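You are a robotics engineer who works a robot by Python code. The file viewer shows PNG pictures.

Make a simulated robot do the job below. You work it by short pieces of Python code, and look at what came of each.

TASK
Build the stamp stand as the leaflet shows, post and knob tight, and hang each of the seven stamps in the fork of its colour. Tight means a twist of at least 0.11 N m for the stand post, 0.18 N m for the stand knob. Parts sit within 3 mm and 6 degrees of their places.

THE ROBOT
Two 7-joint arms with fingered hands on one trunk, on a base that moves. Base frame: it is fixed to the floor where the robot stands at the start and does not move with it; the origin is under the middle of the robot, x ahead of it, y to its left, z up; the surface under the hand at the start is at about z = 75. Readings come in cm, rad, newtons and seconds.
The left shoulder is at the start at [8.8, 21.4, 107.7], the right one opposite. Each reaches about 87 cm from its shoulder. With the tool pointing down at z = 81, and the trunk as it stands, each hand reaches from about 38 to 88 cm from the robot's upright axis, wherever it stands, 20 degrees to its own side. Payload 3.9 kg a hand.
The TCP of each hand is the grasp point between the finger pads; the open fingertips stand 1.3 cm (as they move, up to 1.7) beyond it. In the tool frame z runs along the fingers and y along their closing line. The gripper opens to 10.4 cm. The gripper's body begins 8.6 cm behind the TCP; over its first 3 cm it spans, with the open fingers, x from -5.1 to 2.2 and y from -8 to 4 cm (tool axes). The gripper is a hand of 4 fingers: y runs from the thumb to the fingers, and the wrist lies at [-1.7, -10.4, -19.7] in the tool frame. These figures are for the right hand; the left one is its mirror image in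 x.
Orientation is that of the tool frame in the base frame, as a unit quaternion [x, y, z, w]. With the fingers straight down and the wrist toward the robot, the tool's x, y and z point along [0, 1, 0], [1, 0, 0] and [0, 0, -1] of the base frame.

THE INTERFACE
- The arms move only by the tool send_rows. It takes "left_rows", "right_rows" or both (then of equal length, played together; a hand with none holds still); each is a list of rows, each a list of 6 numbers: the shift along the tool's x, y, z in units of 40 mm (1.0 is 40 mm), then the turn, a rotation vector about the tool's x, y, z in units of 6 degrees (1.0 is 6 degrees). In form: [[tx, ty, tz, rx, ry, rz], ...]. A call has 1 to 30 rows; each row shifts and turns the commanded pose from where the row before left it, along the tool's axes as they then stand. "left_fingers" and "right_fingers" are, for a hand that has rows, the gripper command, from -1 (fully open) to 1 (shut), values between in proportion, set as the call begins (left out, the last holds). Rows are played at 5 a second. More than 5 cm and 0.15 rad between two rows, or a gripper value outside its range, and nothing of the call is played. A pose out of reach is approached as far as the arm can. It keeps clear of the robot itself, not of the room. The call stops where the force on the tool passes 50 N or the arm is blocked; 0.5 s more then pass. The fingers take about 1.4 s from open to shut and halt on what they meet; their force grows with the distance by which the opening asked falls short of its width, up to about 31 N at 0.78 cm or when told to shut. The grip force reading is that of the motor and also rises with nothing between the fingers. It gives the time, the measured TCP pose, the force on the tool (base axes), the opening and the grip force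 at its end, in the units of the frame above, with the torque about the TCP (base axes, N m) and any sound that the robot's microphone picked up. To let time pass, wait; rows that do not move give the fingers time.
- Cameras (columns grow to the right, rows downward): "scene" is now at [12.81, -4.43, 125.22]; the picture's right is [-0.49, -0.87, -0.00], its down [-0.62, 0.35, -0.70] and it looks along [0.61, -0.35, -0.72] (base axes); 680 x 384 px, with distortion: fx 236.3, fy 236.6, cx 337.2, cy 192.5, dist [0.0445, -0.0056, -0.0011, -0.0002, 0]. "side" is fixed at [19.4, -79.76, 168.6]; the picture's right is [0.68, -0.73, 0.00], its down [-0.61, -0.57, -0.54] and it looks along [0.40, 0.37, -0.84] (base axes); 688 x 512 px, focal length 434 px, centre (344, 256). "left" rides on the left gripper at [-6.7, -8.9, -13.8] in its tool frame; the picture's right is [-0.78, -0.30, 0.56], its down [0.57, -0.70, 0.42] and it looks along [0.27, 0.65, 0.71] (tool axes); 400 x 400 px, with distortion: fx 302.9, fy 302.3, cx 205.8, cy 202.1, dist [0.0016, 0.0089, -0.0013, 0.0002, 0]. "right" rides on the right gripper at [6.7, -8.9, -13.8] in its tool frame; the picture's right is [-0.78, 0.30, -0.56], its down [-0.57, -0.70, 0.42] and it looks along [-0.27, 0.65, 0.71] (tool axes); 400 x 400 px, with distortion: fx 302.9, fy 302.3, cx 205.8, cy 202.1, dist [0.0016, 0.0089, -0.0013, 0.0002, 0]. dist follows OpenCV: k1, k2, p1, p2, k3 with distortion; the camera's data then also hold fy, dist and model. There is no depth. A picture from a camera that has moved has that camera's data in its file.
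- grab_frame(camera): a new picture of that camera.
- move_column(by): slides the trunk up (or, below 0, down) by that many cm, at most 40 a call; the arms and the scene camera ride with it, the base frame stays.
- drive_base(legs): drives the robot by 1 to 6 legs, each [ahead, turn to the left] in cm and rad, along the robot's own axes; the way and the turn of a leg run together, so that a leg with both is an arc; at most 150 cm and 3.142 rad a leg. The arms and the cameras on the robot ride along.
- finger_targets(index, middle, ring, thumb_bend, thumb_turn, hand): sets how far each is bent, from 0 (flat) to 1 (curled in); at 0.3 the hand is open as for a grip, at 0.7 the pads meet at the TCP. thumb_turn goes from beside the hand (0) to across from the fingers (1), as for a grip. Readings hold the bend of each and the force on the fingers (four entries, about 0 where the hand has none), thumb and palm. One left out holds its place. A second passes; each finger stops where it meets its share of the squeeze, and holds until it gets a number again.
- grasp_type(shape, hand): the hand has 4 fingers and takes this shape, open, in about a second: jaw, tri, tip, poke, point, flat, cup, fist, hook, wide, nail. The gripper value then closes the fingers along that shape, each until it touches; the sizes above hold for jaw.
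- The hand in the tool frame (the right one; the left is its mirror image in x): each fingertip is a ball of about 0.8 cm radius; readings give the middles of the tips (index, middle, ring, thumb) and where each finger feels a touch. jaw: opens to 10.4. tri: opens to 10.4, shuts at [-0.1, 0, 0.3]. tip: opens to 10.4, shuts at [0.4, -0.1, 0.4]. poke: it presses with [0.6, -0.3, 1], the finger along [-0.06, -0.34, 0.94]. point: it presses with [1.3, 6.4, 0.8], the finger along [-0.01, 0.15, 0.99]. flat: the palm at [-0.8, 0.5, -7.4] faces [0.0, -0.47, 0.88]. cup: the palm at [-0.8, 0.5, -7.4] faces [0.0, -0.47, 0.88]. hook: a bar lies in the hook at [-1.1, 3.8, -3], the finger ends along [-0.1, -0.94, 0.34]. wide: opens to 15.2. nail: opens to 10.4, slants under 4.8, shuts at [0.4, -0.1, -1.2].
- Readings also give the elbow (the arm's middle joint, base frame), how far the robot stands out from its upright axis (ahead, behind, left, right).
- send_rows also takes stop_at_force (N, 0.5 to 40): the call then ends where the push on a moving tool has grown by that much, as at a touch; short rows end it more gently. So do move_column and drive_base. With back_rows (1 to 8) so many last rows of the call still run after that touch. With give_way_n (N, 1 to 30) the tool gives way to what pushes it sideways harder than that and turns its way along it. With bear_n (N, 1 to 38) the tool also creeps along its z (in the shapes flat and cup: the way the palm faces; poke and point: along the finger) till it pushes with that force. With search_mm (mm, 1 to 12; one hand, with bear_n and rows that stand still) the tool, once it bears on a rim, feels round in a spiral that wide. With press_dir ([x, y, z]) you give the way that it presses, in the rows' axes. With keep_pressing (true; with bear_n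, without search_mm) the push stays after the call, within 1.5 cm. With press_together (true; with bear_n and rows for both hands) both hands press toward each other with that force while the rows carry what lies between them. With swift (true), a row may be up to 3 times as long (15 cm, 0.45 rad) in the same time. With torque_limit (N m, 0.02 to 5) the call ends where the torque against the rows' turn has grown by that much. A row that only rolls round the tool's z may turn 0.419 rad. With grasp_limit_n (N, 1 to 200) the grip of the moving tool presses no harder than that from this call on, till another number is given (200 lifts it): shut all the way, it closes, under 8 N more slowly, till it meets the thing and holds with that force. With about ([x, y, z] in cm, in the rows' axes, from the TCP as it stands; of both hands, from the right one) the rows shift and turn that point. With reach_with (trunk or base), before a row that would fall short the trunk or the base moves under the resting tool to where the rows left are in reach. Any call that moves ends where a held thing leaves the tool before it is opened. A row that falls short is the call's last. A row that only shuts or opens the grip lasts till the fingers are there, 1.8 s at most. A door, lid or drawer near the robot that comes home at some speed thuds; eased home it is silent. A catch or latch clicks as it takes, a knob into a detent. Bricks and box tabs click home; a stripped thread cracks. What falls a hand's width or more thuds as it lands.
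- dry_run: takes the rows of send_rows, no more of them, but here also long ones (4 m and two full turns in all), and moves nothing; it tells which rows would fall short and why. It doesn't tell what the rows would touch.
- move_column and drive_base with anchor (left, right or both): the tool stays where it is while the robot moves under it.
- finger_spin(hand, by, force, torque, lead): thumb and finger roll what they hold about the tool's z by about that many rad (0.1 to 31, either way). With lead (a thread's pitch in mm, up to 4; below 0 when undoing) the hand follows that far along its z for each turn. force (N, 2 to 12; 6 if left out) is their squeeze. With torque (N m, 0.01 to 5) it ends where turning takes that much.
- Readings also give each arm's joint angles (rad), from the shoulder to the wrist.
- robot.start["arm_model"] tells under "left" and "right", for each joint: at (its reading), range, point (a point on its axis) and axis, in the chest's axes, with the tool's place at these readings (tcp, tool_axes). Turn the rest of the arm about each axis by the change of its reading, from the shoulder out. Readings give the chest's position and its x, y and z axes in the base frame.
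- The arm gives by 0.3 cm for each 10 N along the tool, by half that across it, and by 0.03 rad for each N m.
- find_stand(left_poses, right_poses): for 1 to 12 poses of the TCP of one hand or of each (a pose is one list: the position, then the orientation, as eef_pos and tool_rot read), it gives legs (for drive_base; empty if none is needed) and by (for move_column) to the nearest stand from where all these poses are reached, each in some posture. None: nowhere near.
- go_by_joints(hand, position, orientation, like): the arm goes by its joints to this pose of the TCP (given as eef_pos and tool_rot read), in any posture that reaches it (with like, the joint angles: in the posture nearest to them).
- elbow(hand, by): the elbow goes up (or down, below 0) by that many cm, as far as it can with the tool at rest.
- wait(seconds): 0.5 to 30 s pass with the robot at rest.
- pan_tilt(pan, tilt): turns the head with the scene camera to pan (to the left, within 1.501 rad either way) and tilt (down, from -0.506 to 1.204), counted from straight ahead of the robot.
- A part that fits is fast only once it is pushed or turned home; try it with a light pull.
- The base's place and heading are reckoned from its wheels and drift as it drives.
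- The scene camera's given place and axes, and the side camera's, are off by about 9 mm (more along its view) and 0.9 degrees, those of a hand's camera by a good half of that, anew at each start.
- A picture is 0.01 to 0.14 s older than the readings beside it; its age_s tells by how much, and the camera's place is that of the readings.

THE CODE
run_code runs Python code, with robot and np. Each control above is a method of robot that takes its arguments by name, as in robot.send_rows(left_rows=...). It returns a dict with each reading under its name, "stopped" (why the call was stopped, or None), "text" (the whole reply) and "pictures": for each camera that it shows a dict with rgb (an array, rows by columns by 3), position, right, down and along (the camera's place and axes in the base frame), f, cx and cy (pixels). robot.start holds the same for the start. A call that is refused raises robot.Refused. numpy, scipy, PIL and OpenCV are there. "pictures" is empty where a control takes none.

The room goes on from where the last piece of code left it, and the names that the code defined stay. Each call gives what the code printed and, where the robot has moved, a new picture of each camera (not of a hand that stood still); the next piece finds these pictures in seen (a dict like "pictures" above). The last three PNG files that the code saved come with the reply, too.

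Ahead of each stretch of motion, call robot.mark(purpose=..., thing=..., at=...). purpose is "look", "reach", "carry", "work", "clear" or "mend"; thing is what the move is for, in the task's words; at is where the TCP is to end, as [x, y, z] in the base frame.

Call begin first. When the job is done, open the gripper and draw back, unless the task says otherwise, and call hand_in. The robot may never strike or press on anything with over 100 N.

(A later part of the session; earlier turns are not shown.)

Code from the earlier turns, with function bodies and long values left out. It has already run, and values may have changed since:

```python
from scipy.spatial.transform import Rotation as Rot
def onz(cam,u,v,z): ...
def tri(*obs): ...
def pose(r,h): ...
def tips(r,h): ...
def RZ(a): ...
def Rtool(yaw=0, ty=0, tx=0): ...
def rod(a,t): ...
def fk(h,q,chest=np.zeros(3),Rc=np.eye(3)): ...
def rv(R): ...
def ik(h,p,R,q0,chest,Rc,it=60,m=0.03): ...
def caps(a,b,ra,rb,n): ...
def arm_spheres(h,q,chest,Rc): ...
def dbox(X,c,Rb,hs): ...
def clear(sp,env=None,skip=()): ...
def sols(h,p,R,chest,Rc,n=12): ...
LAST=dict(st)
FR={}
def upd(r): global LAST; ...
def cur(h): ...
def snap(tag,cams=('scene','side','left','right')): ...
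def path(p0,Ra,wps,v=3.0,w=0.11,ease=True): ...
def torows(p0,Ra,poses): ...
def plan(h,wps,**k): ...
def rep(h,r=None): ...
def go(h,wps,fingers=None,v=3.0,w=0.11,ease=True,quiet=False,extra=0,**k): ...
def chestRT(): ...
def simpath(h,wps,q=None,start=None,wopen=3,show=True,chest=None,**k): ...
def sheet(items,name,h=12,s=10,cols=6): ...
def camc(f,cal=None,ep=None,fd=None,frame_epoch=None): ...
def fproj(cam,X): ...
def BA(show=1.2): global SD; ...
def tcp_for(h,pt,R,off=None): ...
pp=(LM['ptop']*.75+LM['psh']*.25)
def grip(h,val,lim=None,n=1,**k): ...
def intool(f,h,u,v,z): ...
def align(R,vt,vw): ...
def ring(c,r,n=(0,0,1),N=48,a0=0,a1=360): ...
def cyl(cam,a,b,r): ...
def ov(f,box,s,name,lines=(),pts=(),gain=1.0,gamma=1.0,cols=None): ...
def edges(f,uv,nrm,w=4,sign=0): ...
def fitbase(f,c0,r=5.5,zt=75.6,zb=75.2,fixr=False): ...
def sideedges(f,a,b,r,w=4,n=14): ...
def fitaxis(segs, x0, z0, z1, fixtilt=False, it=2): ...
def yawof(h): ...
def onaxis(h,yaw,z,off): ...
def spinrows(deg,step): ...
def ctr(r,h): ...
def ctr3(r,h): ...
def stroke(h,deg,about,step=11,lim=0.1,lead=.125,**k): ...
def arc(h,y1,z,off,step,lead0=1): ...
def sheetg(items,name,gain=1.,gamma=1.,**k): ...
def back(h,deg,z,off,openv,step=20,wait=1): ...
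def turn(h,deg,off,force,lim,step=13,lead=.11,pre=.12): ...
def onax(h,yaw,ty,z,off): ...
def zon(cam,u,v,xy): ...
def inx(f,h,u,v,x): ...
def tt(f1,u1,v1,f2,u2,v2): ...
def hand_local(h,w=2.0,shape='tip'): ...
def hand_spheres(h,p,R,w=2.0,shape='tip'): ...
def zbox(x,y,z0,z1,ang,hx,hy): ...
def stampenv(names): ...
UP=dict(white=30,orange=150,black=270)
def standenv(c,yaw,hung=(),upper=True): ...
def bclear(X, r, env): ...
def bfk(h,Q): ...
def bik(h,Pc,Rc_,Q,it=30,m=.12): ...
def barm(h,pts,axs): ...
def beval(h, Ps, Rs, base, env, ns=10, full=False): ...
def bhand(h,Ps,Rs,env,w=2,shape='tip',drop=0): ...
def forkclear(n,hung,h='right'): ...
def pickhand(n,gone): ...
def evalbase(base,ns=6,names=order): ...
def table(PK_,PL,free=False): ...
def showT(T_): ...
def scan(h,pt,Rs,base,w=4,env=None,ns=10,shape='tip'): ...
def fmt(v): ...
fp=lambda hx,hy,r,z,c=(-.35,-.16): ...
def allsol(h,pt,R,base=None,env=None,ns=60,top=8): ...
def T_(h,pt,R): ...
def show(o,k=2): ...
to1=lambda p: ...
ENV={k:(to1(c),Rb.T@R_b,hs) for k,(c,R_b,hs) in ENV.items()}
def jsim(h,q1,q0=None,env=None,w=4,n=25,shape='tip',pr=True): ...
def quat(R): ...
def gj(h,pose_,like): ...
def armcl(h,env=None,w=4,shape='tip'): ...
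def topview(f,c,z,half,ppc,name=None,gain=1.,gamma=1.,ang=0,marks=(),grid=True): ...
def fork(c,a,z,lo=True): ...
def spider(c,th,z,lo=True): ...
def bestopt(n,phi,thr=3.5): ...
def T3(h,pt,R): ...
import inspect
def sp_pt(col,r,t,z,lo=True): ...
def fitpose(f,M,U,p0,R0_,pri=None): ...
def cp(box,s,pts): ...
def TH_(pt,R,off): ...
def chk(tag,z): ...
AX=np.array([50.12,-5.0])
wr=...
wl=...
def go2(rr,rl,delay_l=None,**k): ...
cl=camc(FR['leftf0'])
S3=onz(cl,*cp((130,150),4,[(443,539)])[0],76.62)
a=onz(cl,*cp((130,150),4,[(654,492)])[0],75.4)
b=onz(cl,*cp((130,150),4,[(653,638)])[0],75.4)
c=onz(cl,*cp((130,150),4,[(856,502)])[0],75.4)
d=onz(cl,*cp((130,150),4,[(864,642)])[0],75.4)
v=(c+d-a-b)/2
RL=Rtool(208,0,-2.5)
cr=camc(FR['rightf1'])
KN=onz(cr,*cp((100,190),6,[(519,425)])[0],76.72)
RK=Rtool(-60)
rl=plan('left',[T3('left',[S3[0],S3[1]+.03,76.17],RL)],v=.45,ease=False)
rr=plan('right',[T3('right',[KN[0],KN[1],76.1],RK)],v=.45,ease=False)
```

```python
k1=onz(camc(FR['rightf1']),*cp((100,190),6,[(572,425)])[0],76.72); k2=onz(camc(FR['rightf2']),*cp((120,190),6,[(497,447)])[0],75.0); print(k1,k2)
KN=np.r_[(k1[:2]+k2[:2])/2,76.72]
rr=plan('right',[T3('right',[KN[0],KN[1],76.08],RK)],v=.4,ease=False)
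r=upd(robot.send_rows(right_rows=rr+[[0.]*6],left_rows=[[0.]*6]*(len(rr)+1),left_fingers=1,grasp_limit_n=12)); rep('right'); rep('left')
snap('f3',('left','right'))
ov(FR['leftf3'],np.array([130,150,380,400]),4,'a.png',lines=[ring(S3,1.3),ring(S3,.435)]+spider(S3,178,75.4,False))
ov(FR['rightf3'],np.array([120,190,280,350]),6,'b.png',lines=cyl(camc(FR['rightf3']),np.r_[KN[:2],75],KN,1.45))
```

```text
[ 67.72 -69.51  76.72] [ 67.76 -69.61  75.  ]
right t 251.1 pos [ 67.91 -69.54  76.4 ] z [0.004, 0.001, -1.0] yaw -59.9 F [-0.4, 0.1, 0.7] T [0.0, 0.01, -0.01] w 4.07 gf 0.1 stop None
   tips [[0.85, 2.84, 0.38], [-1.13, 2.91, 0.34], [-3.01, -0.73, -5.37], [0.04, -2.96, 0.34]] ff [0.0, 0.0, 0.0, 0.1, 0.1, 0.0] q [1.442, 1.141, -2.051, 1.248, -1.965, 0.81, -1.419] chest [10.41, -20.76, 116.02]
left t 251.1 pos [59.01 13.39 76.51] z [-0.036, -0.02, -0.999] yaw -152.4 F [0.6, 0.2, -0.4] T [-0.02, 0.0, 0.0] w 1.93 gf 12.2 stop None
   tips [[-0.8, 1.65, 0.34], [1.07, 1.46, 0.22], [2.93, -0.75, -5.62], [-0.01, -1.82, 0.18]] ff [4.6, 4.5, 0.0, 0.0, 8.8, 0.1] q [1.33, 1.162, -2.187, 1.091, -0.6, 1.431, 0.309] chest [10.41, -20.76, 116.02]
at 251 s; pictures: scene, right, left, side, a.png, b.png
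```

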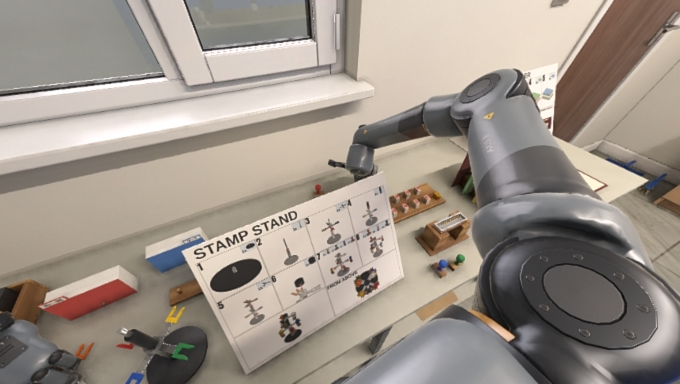

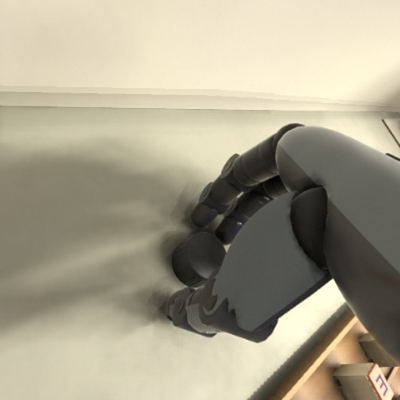

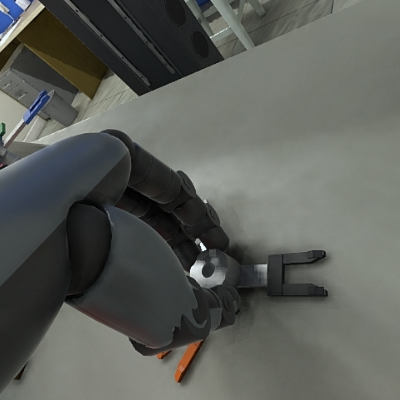

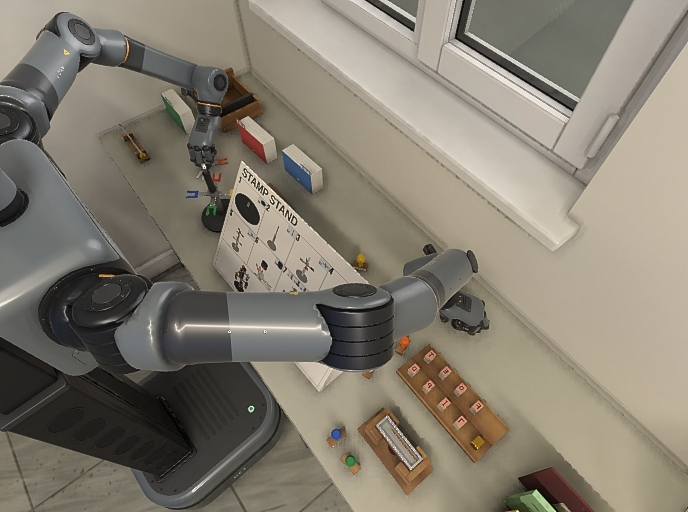

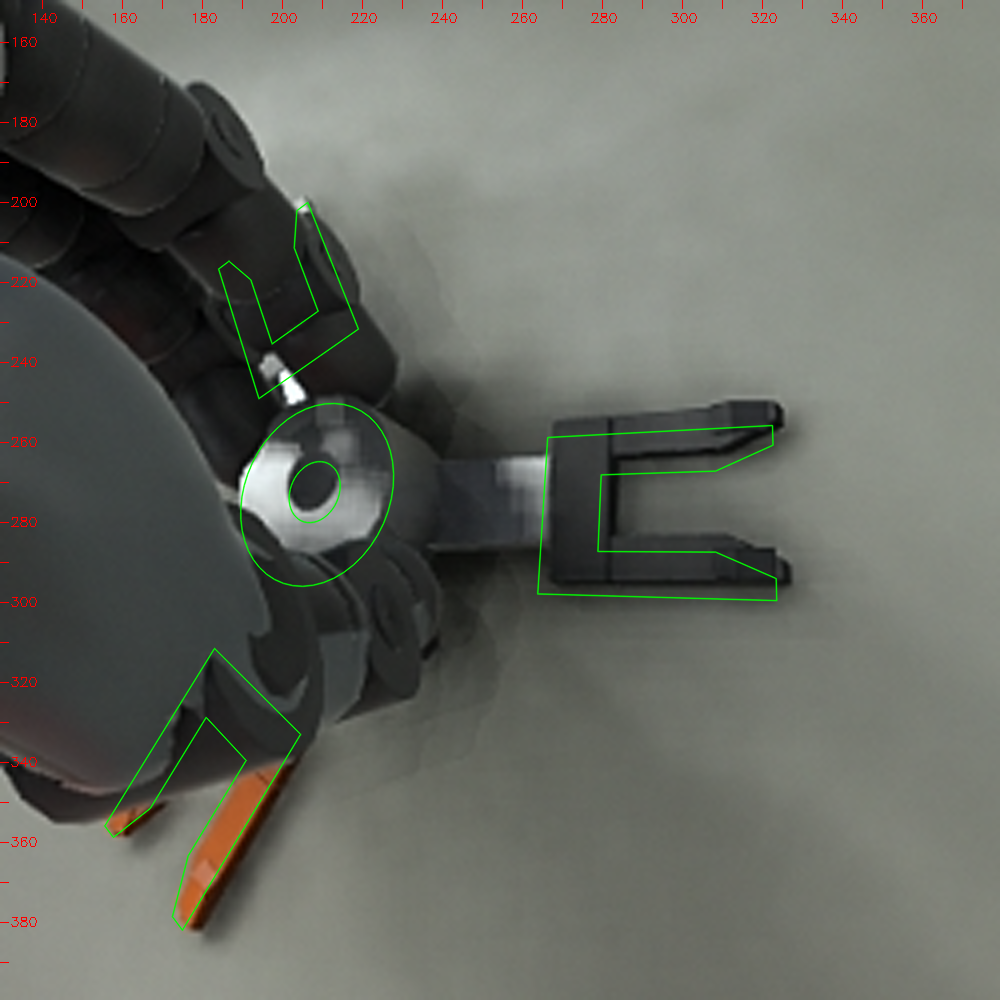

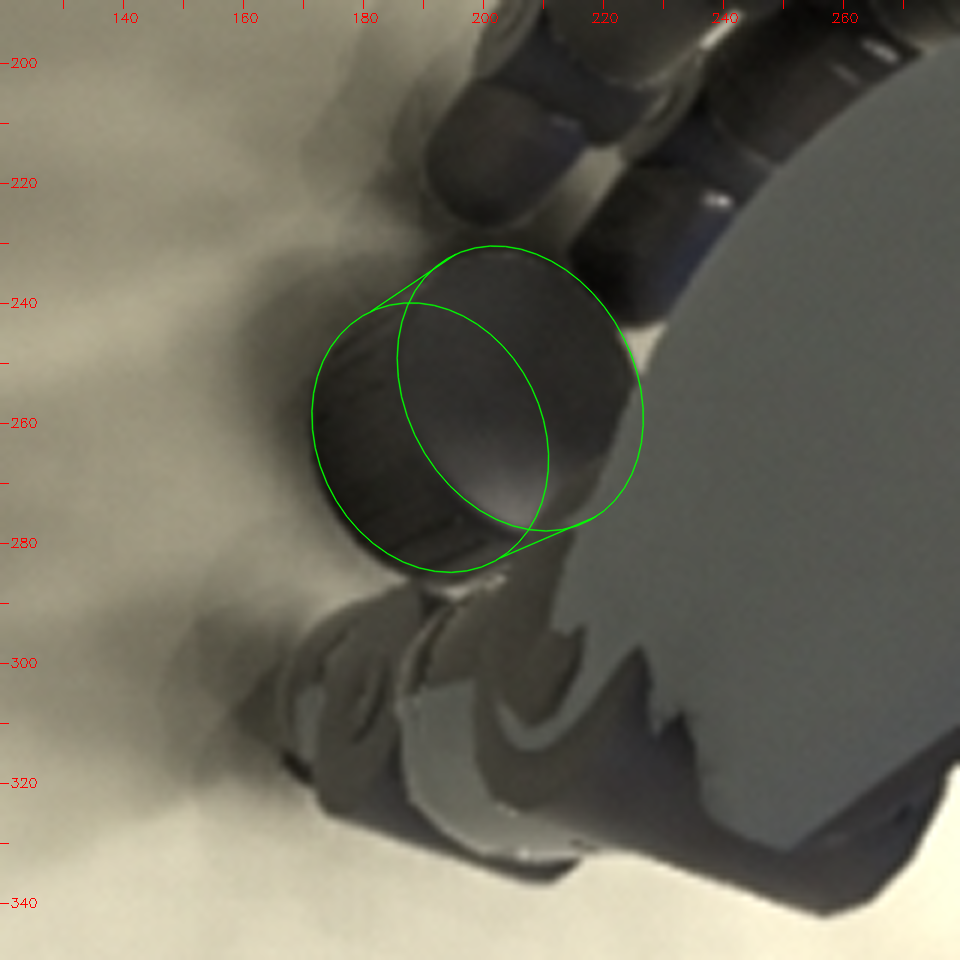

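```python
r=grip('right',1,12,n=5); print(r.get('right_touch'))
pl,Rl=cur('left'); pr,Rr=cur('right')
OF3=Rl.T@(np.array([58.93,13.25,76.62])-pl); print(OF3)
RL2=RZ(-88)@Rl
wl=[(pl+[0,0,1.5],Rl),(pl+[0,0,6],RZ(-8)@Rl),TH_([58,11,92],RZ(-40)@Rl,OF3),TH_([54,2,99],RZ(-75)@Rl,OF3),TH_([AX[0],AX[1],98.3],RL2,OF3)]
o=simpath('left',wl,wopen=2); show(o,3)
M3=np.array([Rl.T@(RZ(179)@sp_pt(c,r_,t,-1.35,False)+S3-pl) for c in UP for r_ in(0,3,5.9) for t in(-1,1)])
print(min(clear(np.c_[M3@b.T+a,np.full(len(M3),.2)],skip=('table',)) for a,b in path(pl,Rl,wl)))
wr=[(pr+[0,0,2],Rr),(pr+[0,.5,8],Rr),T3('right',[68,-62,93],Rtool(-58)),T3('right',[69,-42,100],Rtool(-52))]
o=simpath('right',wr,wopen=2.5)
rl=plan('left',wl,v=2.2); rr=plan('right',wr,v=2.4); print(len(rl),len(rr))
```

```text
right t 253.2 pos [ 67.9  -69.55  76.41] z [0.004, -0.001, -1.0] yaw -59.9 F [-0.7, 0.1, 0.1] T [-0.03, 0.0, 0.0] w 2.08 gf 9.7 stop None
   tips [[0.9, 1.85, 0.36], [-1.08, 1.81, 0.37], [-2.99, -0.6, -6.26], [-0.02, -1.86, 0.27]] ff [3.9, 3.9, 0.1, 0.0, 7.9, 0.0] q [1.442, 1.141, -2.051, 1.248, -1.967, 0.81, -1.419] chest [10.39, -20.77, 116.03]
[[0.58, 1.51, 0.41], [-0.71, 1.39, 0.4], None, [0.0, -1.28, 0.21]]
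[ 0.07  0.13 -0.1 ]
max ik err 0.01 arm (np.float64(6.279178233905581), 'redbox') hand (np.float64(2.5869567051996913), 'post') q end [ 2.    1.08 -2.02  1.94 -1.14  1.78  0.03]
[[59.01 13.37 77.45  1.34  1.18 -2.19  1.1  -0.6   1.45  0.31  0.01  6.28  5.51]
 [58.97 13.27 84.53  1.53  1.25 -2.2   1.22 -0.76  1.59  0.25  0.   12.03  8.65]
 [58.48 11.95 89.83  1.69  1.28 -2.2   1.36 -0.93  1.7   0.13  0.   11.99 10.57]
 [57.48  9.4  94.41  1.83  1.3  -2.18  1.53 -1.08  1.78  0.03  0.   13.38 11.68]
 [55.26  4.33 98.39  1.96  1.28 -2.12  1.73 -1.15  1.84 -0.03  0.   16.03  9.05]
 [51.86 -2.26 98.7   2.    1.16 -2.05  1.89 -1.15  1.81 -0.01  0.    9.97  3.59]
 [50.24 -5.08 98.19  2.    1.08 -2.02  1.94 -1.14  1.78  0.03  0.    8.11  2.59]]
(np.float64(2.0934137903607826), 'post')
max ik err 0.02 arm (np.float64(6.686973485339168), 'leaf') hand (np.float64(4.5701722786947165), 'sill') q end [ 1.94  0.99 -1.85  1.59 -1.74  1.41 -1.35]
20 19
at 253 s; pictures: scene, right, side
```

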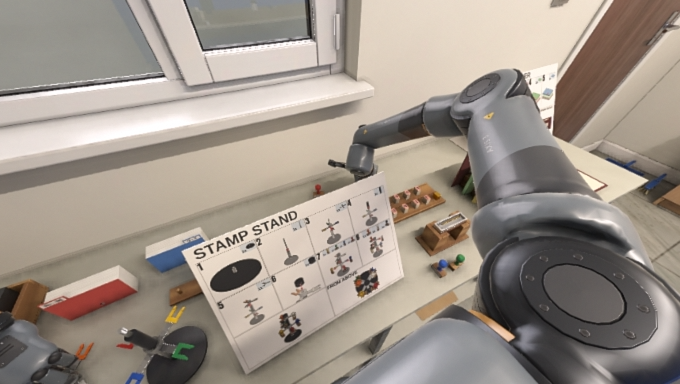

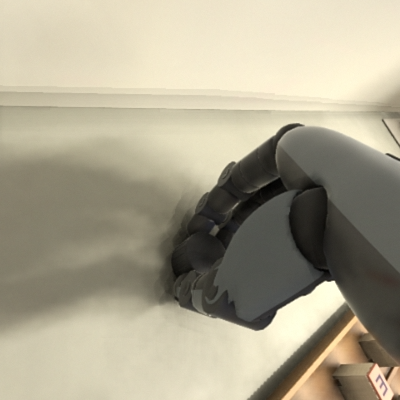

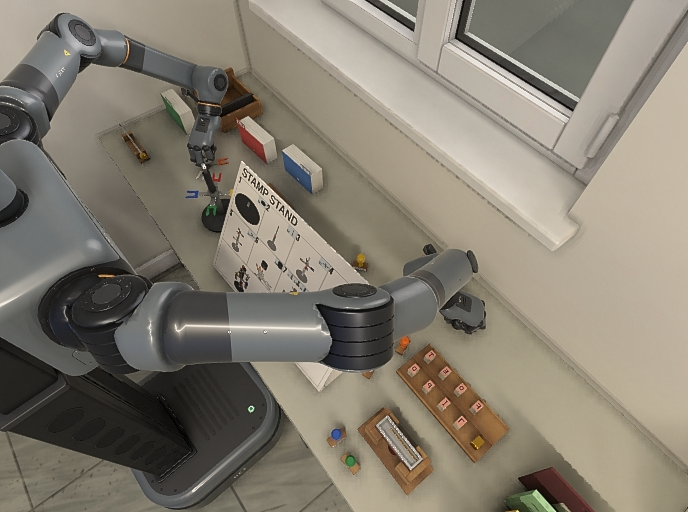

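```python
n=max(len(rl),len(rr))
d=robot.dry_run(right_rows=rr+[[0.]*6]*(n-len(rr)),left_rows=rl); print(d['text'][:60])
if d['text'].startswith('every'):
    robot.mark(purpose='carry',thing='three-fork spider',at=[50.2,-5.1,93.5])
    r=go2(rr,rl,delay_l=0)
    snap('g0')
    f=FR['leftg0']; ov(f,np.array([170,200,350,380]),5,'a.png',lines=cyl(camc(f),np.r_[AX,92],np.r_[AX,94.7],.38))
    f=FR['sceneg0']; ov(f,np.array([60,280,200,384]),7,'b.png',lines=cyl(camc(f),np.r_[AX,92],np.r_[AX,94.7],.38))
```

```text
every row is in reach
left fingertips at the last pose, as n
right t 257.7 pos [ 69.06 -41.96 100.37] z [-0.002, -0.001, -1.0] yaw -52.2 F [-0.8, -0.8, -0.7] T [-0.01, 0.01, -0.06] w 2.25 gf 11.6 stop None
   tips [[0.72, 1.93, 0.43], [-1.11, 1.75, 0.29], [-3.03, -0.43, -6.4], [-0.04, -1.89, 0.2]] ff [5.8, 5.3, 0.0, 0.0, 10.2, 0.1] q [1.944, 0.991, -1.845, 1.59, -1.738, 1.412, -1.358] chest [10.57, -20.76, 115.93]
left t 257.7 pos [50.11 -5.26 98.24] z [-0.023, 0.046, -0.999] yaw 119.9 F [0.9, 1.0, -1.4] T [0.0, 0.01, 0.07] w 1.8 gf 11.9 stop None
   tips [[-0.8, 1.65, 0.34], [1.16, 1.4, 0.29], [3.05, -0.39, -6.36], [-0.01, -1.82, 0.18]] ff [5.3, 5.0, 0.0, 0.0, 9.3, 0.0] q [1.96, 1.093, -1.965, 1.939, -1.159, 1.81, 0.056] chest [10.57, -20.76, 115.93]
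at 258 s; pictures: scene, right, left, side, a.png, b.png
```

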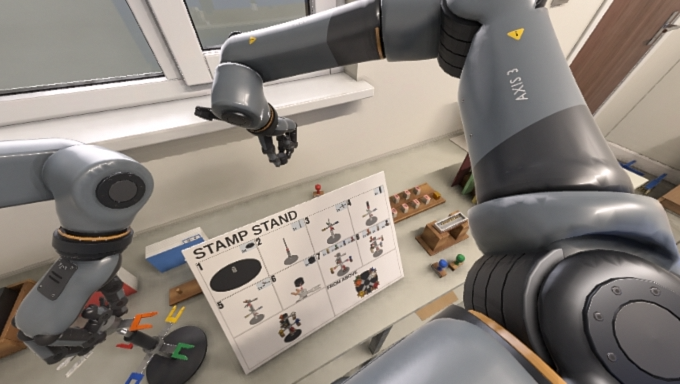

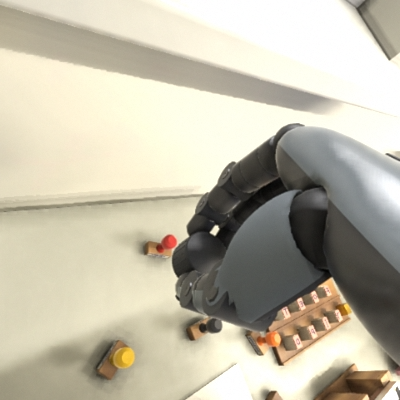

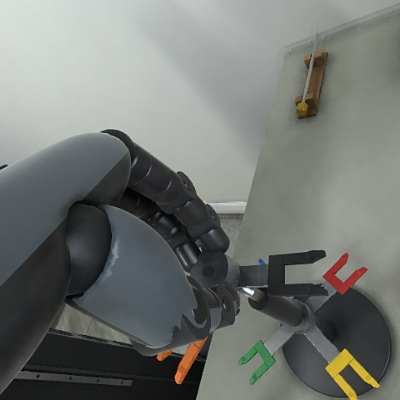

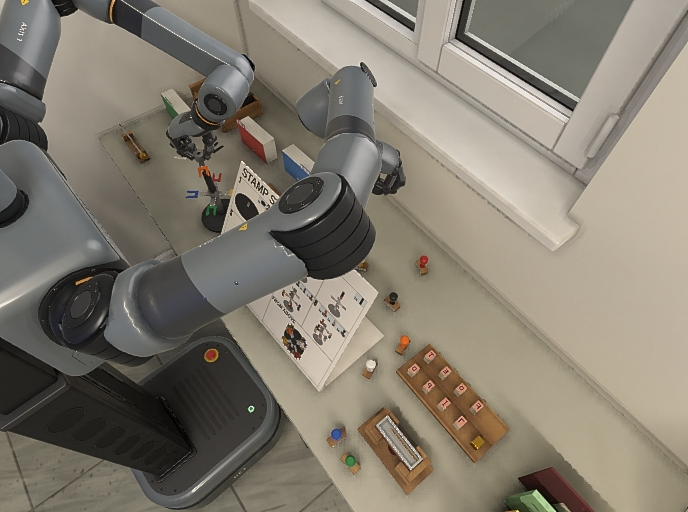

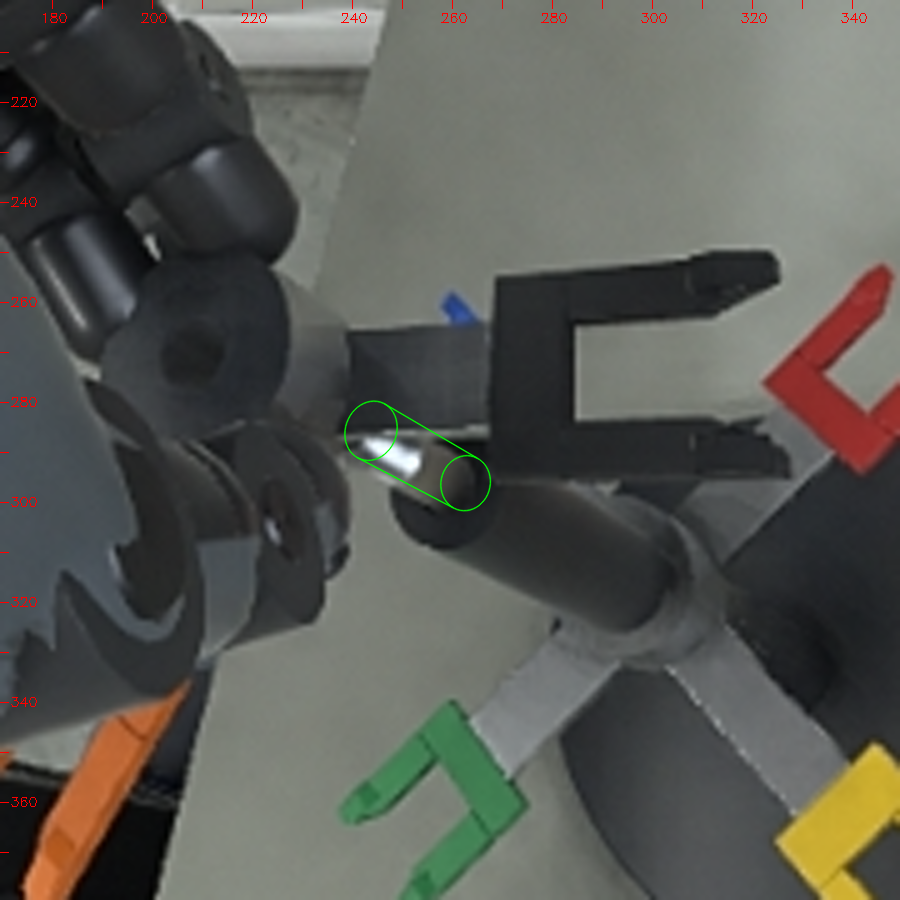

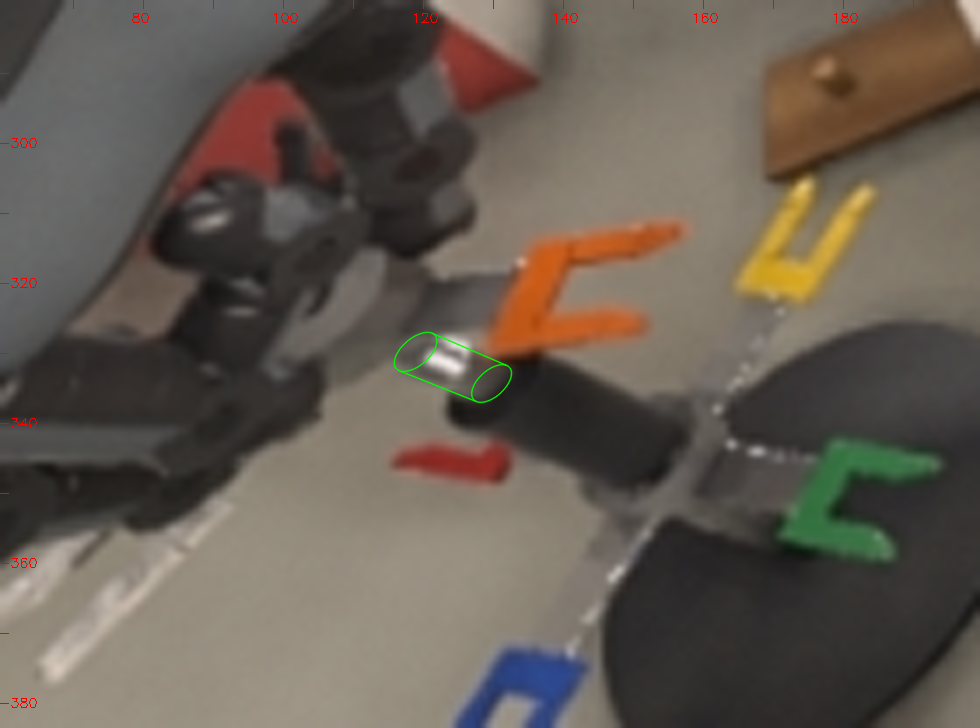

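```python
f=FR['leftg0']; cl=camc(f); cs=camc(FR['sceneg0'])
ov(f,np.array([150,230,400,400]),5,'a.png',gamma=.75)
H,e=tri((cl,*cp((170,200),5,[(193,356)])[0]),(cs,*cp((60,280),7,[(326,310)])[0])); print('hole',H,e)
Tt,e=tri((cl,*cp((170,200),5,[(441,491)])[0]),(cs,*cp((60,280),7,[(494,385)])[0])); print('tube top',Tt,e)
Pt,e=tri((cl,*cp((170,200),5,[(352,436)])[0]),(cs,*cp((60,280),7,[(421,350)])[0])); print('post top',Pt,e)
print(fitbase('leftg0',AX,zt=75.6,zb=75.1),fitbase('sceneg0',AX,zt=75.6,zb=75.1))
```

```text
hole [49.81 -5.21 98.16] [0.11 0.11]
tube top [49.89 -5.17 92.26] [0.01 0.01]
post top [49.98 -5.15 94.88] [0.03 0.03]
(array([49.85, -5.06]), np.float64(5.629473117623743), np.int64(51), np.float64(0.010853794174773945)) (array([50.01, -4.91]), np.float64(5.640092197703052), np.int64(49), np.float64(0.031656320752858846))
at 258 s; pictures: a.png
```

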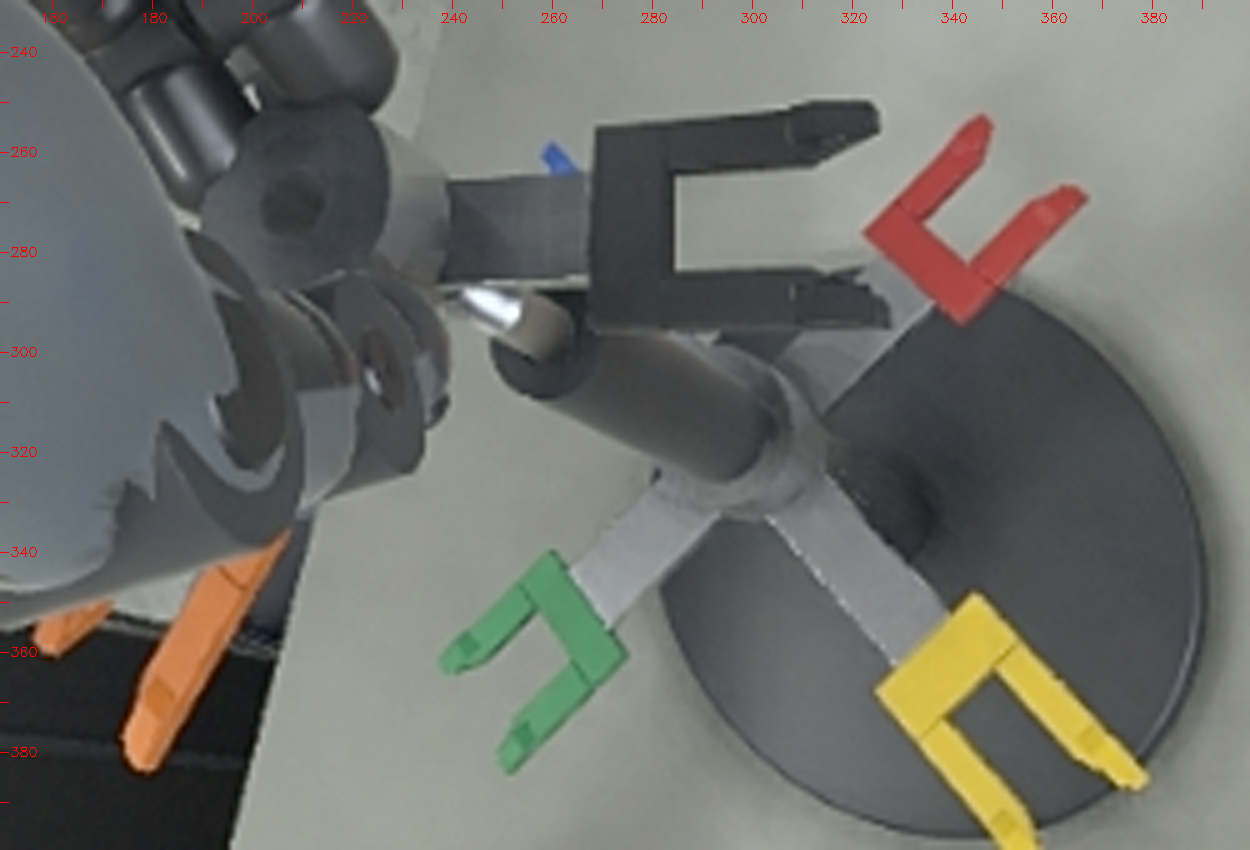

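```python
def P_(pts,z): return np.array([onz(cl,u,v,z) for u,v in cp((150,230),5,pts)])
g=P_([(552,549),(627,655),(441,665),(508,772)],84.6); rd=P_([(864,232),(962,325),(987,117),(1085,193)],84.6); ye=P_([(976,591),(875,691)],84.6)
c=(g.mean(0)+rd.mean(0))/2; v=rd.mean(0)-g.mean(0); print(c,np.degrees(np.arctan2(v[1],v[0]))-315+360,np.linalg.norm(v)/2)
v=ye.mean(0)-c; print(np.degrees(np.arctan2(v[1],v[0]))-225+360,np.linalg.norm(v))
pl,Rl=cur('left')
M=np.array([sp_pt('black',2.9,1.05,-1.2,False),sp_pt('black',2.9,-1.05,-1.2,False),sp_pt('black',5.9,.9,-1.2,False),sp_pt('black',5.9,-.9,-1.2,False),[0,0,0],sp_pt('orange',5.9,.9,-1.2,False),sp_pt('orange',5.9,-.9,-1.2,False)])
U=cp((150,230),5,[(597,128),(591,328),(878,112),(891,320),(293,206),(138,765),(45,645)])
ps,Rs=fitpose(f,M,U,pl,RZ(91)); print(ps,Rs[:,2],np.degrees(np.arctan2(Rs[1,0],Rs[0,0])),Rl.T@(ps-pl))
for z in (98.1,98.25,98.4): print(onz(cl,*U[4],z),onz(cs,*cp((60,280),7,[(326,310)])[0],z))
```

```text
[49.96 -5.04 84.6 ] 90.56582866021938 5.475742701033169
90.67822529685441 3.959821218124388
res [-1.  -0.3 -1.2  0.3  1.1  1.3  0.5 -1.2  0.3  0.1 -0.4 -0.7  0.7  0.7]
[50.23 -5.3  98.74] [-0.02 -0.04  1.  ] 90.82234226002606 [-0.09 -0.06 -0.5 ]
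[49.72 -5.08 98.1 ] [49.84 -5.3  98.1 ]
[49.83 -5.13 98.25] [49.73 -5.38 98.25]
[49.95 -5.18 98.4 ] [49.62 -5.46 98.4 ]
at 258 s; pictures: none, as the robot has not moved
```

```python
tgt=pl+[0.0,0.08,0]
go('left',[(tgt+[0,0,-1.6],Rl)],v=.7,quiet=True)
r=go('left',[(tgt+[0,0,-4.9],Rl)],v=.3,ease=False,stop_at_force=3.5)
snap('g1')
f=FR['leftg1']; ov(f,np.array([170,200,350,380]),5,'a.png',gamma=.8)
f=FR['sceneg1']; ov(f,np.array([60,280,200,384]),7,'b.png')
```

```text
left t 261.1 pos [50.21 -5.19 95.12] z [-0.024, 0.043, -0.999] yaw 119.9 F [0.3, -0.5, -0.9] T [0.0, -0.01, 0.0] w 1.87 gf 12.2 stop stopped in row 7 (left hand): the force on the tool changed by as much as was asked; the commanded pose now lies on the row's line, as far along as the tool got
   tips [[-0.83, 1.59, 0.29], [1.16, 1.4, 0.29], [3.05, -0.39, -6.36], [-0.01, -1.82, 0.18]] ff [6.4, 5.1, 0.1, 0.0, 9.8, 0.0] q [1.901, 1.058, -1.979, 1.929, -1.196, 1.756, 0.075] chest [10.59, -20.76, 115.93]
at 261 s; pictures: scene, left, side, a.png, b.png
```

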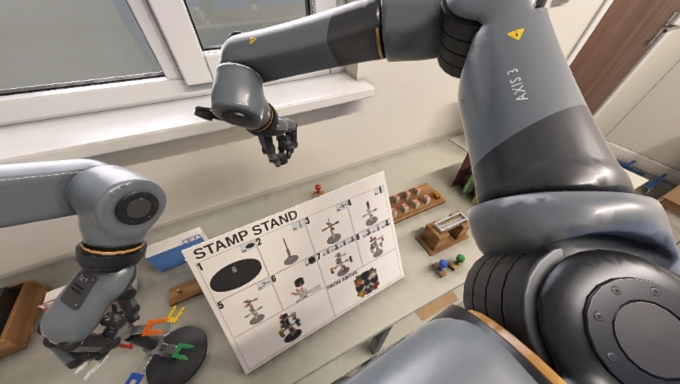

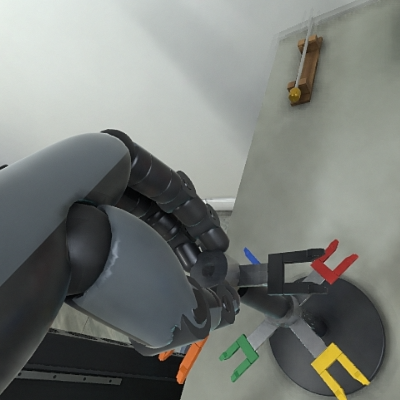

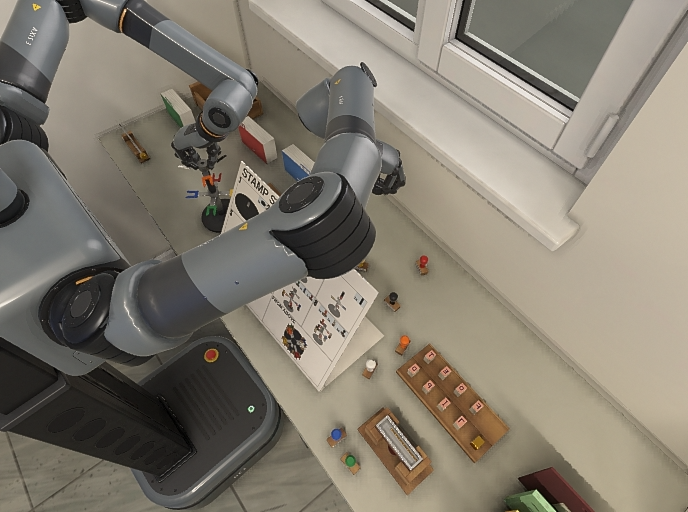

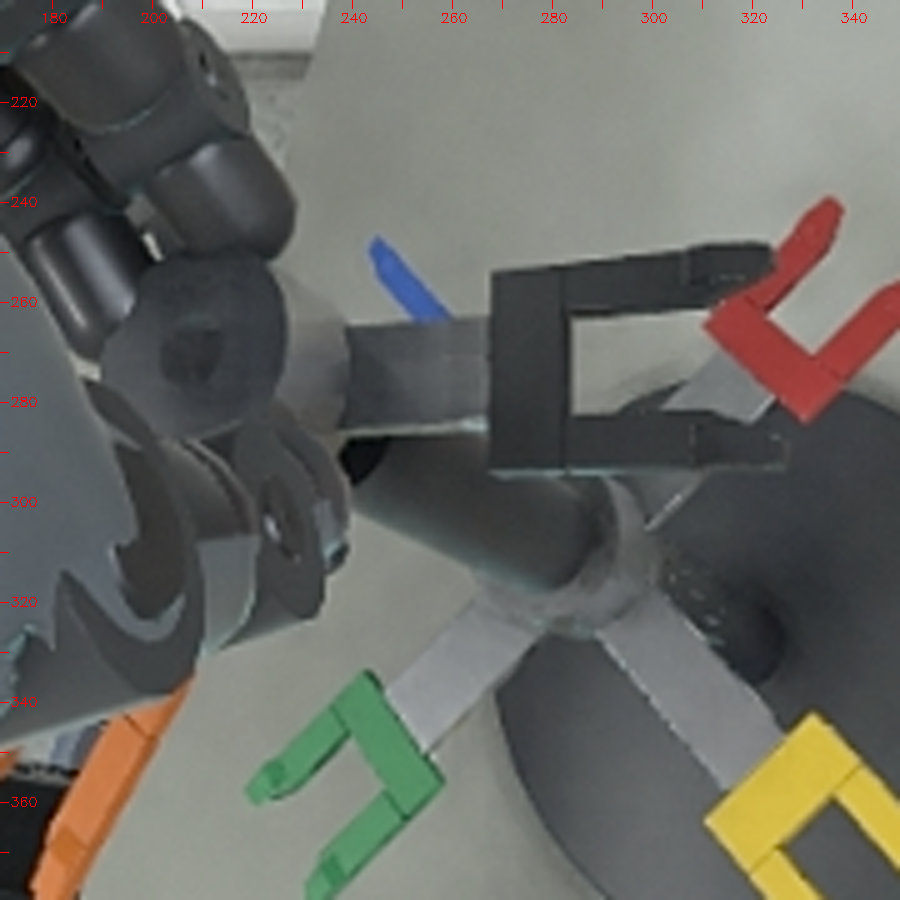

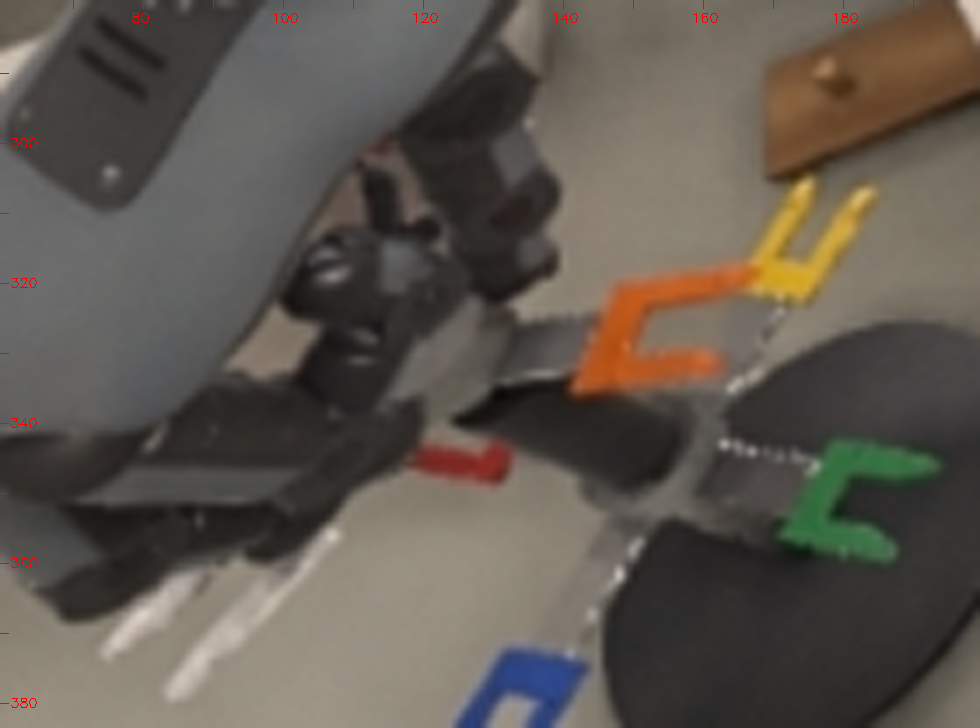

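```python
p,R=cur('left')
r=upd(robot.send_rows(left_rows=[[0.]*6]*2,bear_n=4,search_mm=2,press_dir=[float(x) for x in R.T@[0,0,-1]])); rep('left')
print([l for l in r['text'].split('\n') if 'went' in l or 'sound' in l or 'stop' in l])
snap('g2')
f=FR['leftg2']; ov(f,np.array([150,200,400,400]),5,'a.png',gamma=.8)
f=FR['sceneg2']; ov(f,np.array([60,280,200,384]),7,'b.png')
```

```text
left t 266.0 pos [50.19 -5.15 93.47] z [-0.024, 0.043, -0.999] yaw 119.9 F [0.2, 0.1, -0.3] T [-0.01, -0.02, 0.0] w 1.91 gf 12.2 stop stopped in row 2 (left hand): it sank and bears again, or is held from two sides; the commanded pose is now the measured one
   tips [[-0.83, 1.59, 0.29], [1.16, 1.4, 0.29], [3.05, -0.39, -6.36], [-0.01, -1.82, 0.18]] ff [6.5, 5.6, 0.0, 0.0, 10.0, 0.0] q [1.868, 1.038, -1.986, 1.92, -1.218, 1.728, 0.084] chest [10.57, -20.77, 115.93]
['the left tool went since the first touch: [-0.03, 0.03, -1.59]', 'stopped in row 2 (left hand): it sank and bears again, or is held from two sides; the commanded pose is now the measured one']
at 266 s; pictures: scene, left, side, a.png, b.png
```

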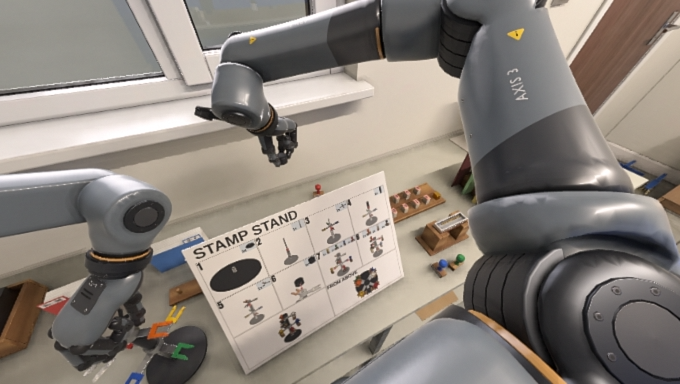

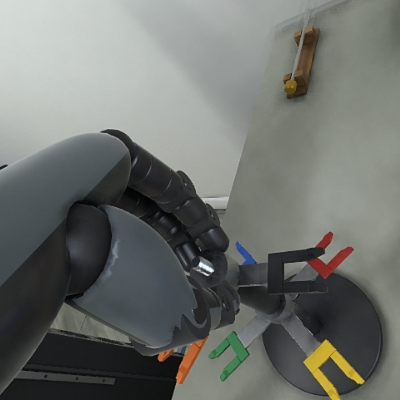

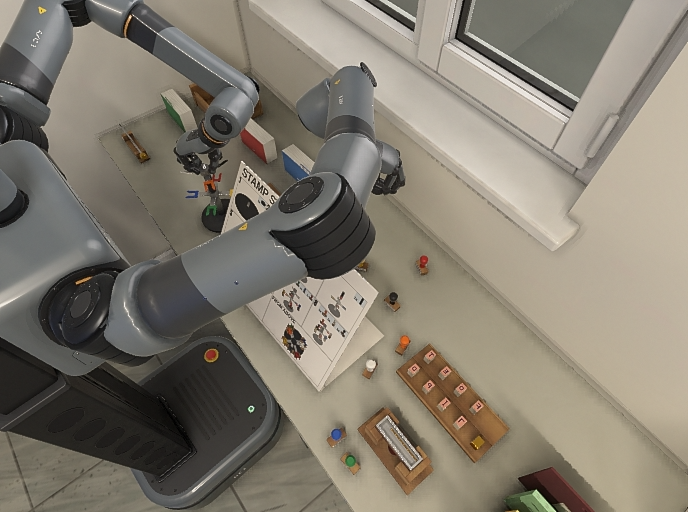

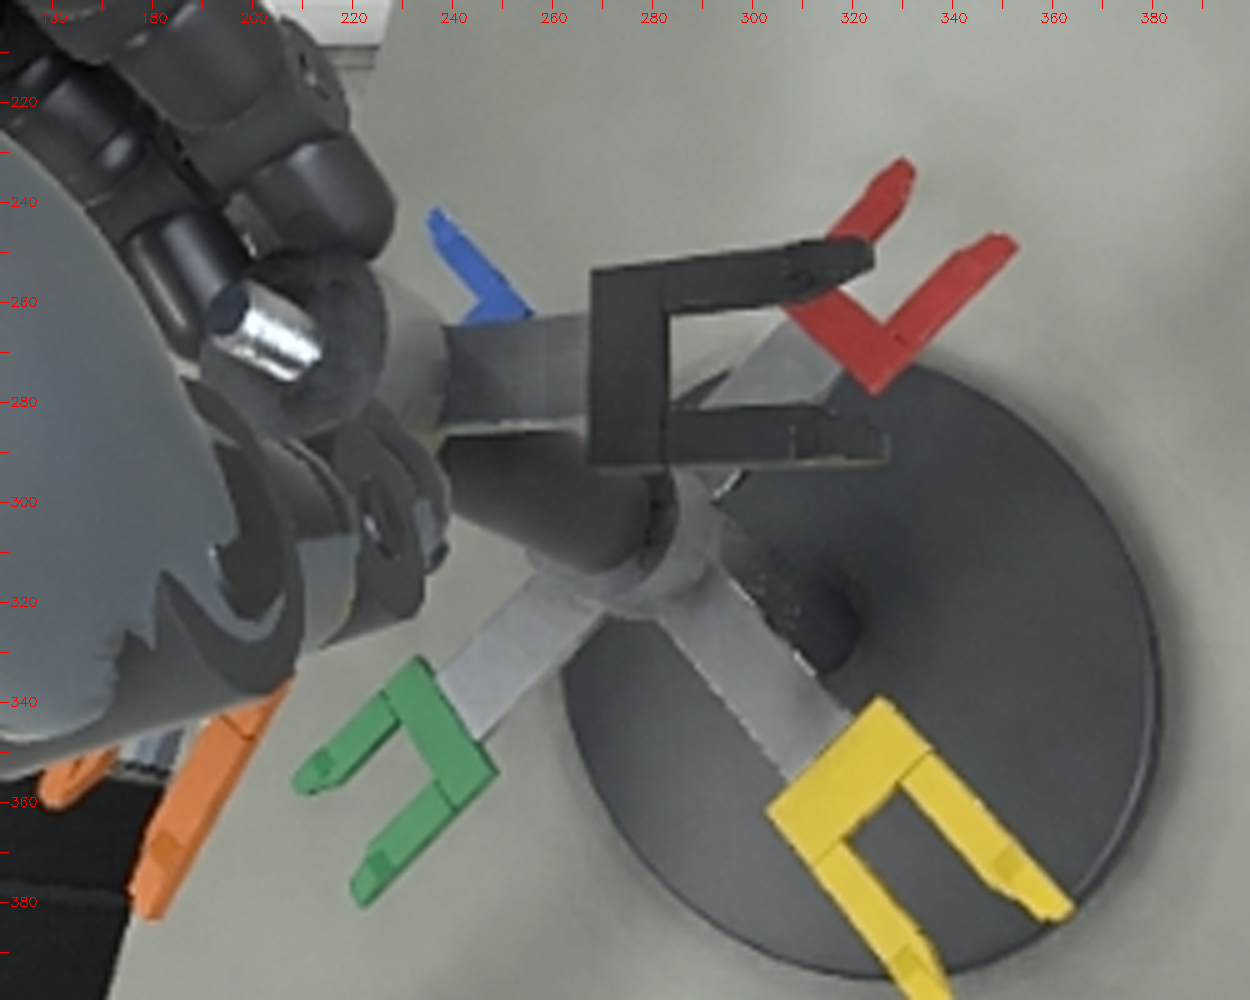

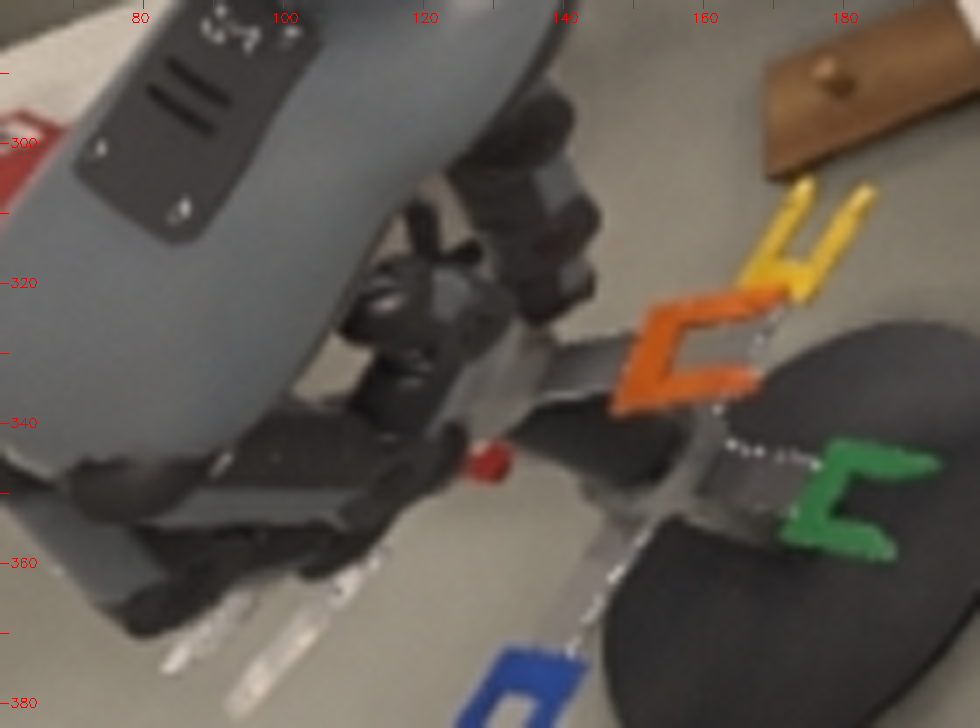

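```python
pl,Rl=cur('left'); pr,Rr=cur('right')
ENV['uspid']=zbox(AX[0],AX[1],92,92.4,0,4.2,4.2)
wl=[(pl+[0,0,2],Rl),(pl+[0,0.5,5.5],Rl),T3('left',[51,5,102],Rtool(135)),T3('left',[52,20,102],Rtool(160))]
o=simpath('left',wl,wopen=4); show(o,3)
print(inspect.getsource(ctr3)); print(ctr3('right'))
OFK=np.array([-.12,.03,1.41])
wr=[TH_([67,-24,100],Rtool(-20),OFK),TH_([61,-10,99.5],Rtool(25),OFK),TH_([54,-5.5,98],Rtool(55),OFK),TH_([AX[0],AX[1],96.5],Rtool(65),OFK)]
o=simpath('right',wr,wopen=2.5); show(o,2)
f=FR['rightg0']; cr=camc(f); pp,RR=np.array(f['rd']['right_eef_pos']),Rot.from_quat(f['rd']['right_tool_rot']).as_matrix()
ov(f,np.array([150,210,250,310]),9,'a.png',gamma=.7,lines=cyl(cr,pp+RR@OFK,pp+RR@(OFK-[0,0,1.72]),1.45))
```

```text
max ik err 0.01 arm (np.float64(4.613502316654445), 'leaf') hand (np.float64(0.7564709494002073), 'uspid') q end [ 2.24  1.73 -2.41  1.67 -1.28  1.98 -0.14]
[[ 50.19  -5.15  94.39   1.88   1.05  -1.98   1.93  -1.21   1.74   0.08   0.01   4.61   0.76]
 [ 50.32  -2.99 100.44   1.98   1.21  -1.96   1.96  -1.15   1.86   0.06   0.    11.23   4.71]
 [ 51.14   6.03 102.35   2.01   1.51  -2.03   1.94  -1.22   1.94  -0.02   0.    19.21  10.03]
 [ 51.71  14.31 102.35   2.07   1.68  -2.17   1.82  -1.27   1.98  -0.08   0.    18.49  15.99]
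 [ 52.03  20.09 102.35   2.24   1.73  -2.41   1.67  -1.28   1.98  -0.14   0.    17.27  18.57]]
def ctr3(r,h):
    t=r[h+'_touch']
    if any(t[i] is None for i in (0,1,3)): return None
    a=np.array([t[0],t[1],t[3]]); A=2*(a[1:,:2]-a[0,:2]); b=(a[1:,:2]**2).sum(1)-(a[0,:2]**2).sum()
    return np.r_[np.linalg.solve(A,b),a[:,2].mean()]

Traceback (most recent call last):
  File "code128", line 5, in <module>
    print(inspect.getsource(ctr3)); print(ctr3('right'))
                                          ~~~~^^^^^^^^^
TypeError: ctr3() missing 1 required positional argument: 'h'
at 266 s; pictures: none, as the robot has not moved
```

```python
print(ctr3(LAST,'right'))
OFK=np.array([-.12,.03,1.41])
wr=[TH_([67,-24,100],Rtool(-20),OFK),TH_([61,-10,99.5],Rtool(25),OFK),TH_([54,-5.5,98],Rtool(55),OFK),TH_([AX[0],AX[1],96.5],Rtool(65),OFK)]
o=simpath('right',wr,wopen=2.5); show(o,2)
f=FR['rightg0']; cr=camc(f); pp,RR=np.array(f['rd']['right_eef_pos']),Rot.from_quat(f['rd']['right_tool_rot']).as_matrix()
ov(f,np.array([150,210,250,310]),9,'a.png',gamma=.7,lines=cyl(cr,pp+RR@OFK,pp+RR@(OFK-[0,0,1.72]),1.45))
```

```text
[0.03 0.11 0.26]
max ik err 0.01 arm (np.float64(9.36136615306658), 'leaf') hand (np.float64(2.497140103241926), 'post') q end [ 1.78  0.57 -1.5   1.77 -1.58  0.75 -2.72]
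[[ 69.02 -40.87 100.45   1.95   0.98  -1.84   1.6   -1.74   1.41  -1.36   0.01  14.04   5.52]
 [ 68.67 -35.39 100.88   1.96   0.9   -1.8    1.61  -1.74   1.38  -1.4    0.    13.58   6.37]
 [ 67.98 -29.5  101.25   1.98   0.81  -1.75   1.61  -1.74   1.33  -1.47   0.    13.03   7.72]
 [ 67.11 -24.35 101.41   1.98   0.74  -1.71   1.6   -1.74   1.28  -1.55   0.    12.44   9.29]
 [ 65.97 -19.8  101.37   1.98   0.69  -1.67   1.6   -1.75   1.19  -1.67   0.    11.83   7.99]
 [ 64.41 -15.6  101.26   1.97   0.64  -1.64   1.61  -1.75   1.11  -1.81   0.    11.24   6.36]
 [ 62.51 -12.04 101.08   1.95   0.61  -1.6    1.61  -1.74   1.02  -1.96   0.    10.84   5.89]
 [ 60.4   -9.33 100.85   1.92   0.59  -1.57   1.63  -1.71   0.94  -2.14   0.    10.64   6.21]
 [ 57.84  -7.16 100.38   1.88   0.58  -1.54   1.65  -1.67   0.86  -2.34   0.    10.39   6.85]
 [ 54.62  -5.64  99.61   1.84   0.57  -1.51   1.69  -1.62   0.8   -2.54   0.    10.     4.93]
 [ 50.86  -5.04  98.27   1.79   0.57  -1.5    1.75  -1.59   0.75  -2.69   0.     9.44   2.78]
 [ 50.    -4.98  97.91   1.78   0.57  -1.5    1.77  -1.58   0.75  -2.72   0.01   9.36   2.5 ]]
at 266 s; pictures: a.png
```

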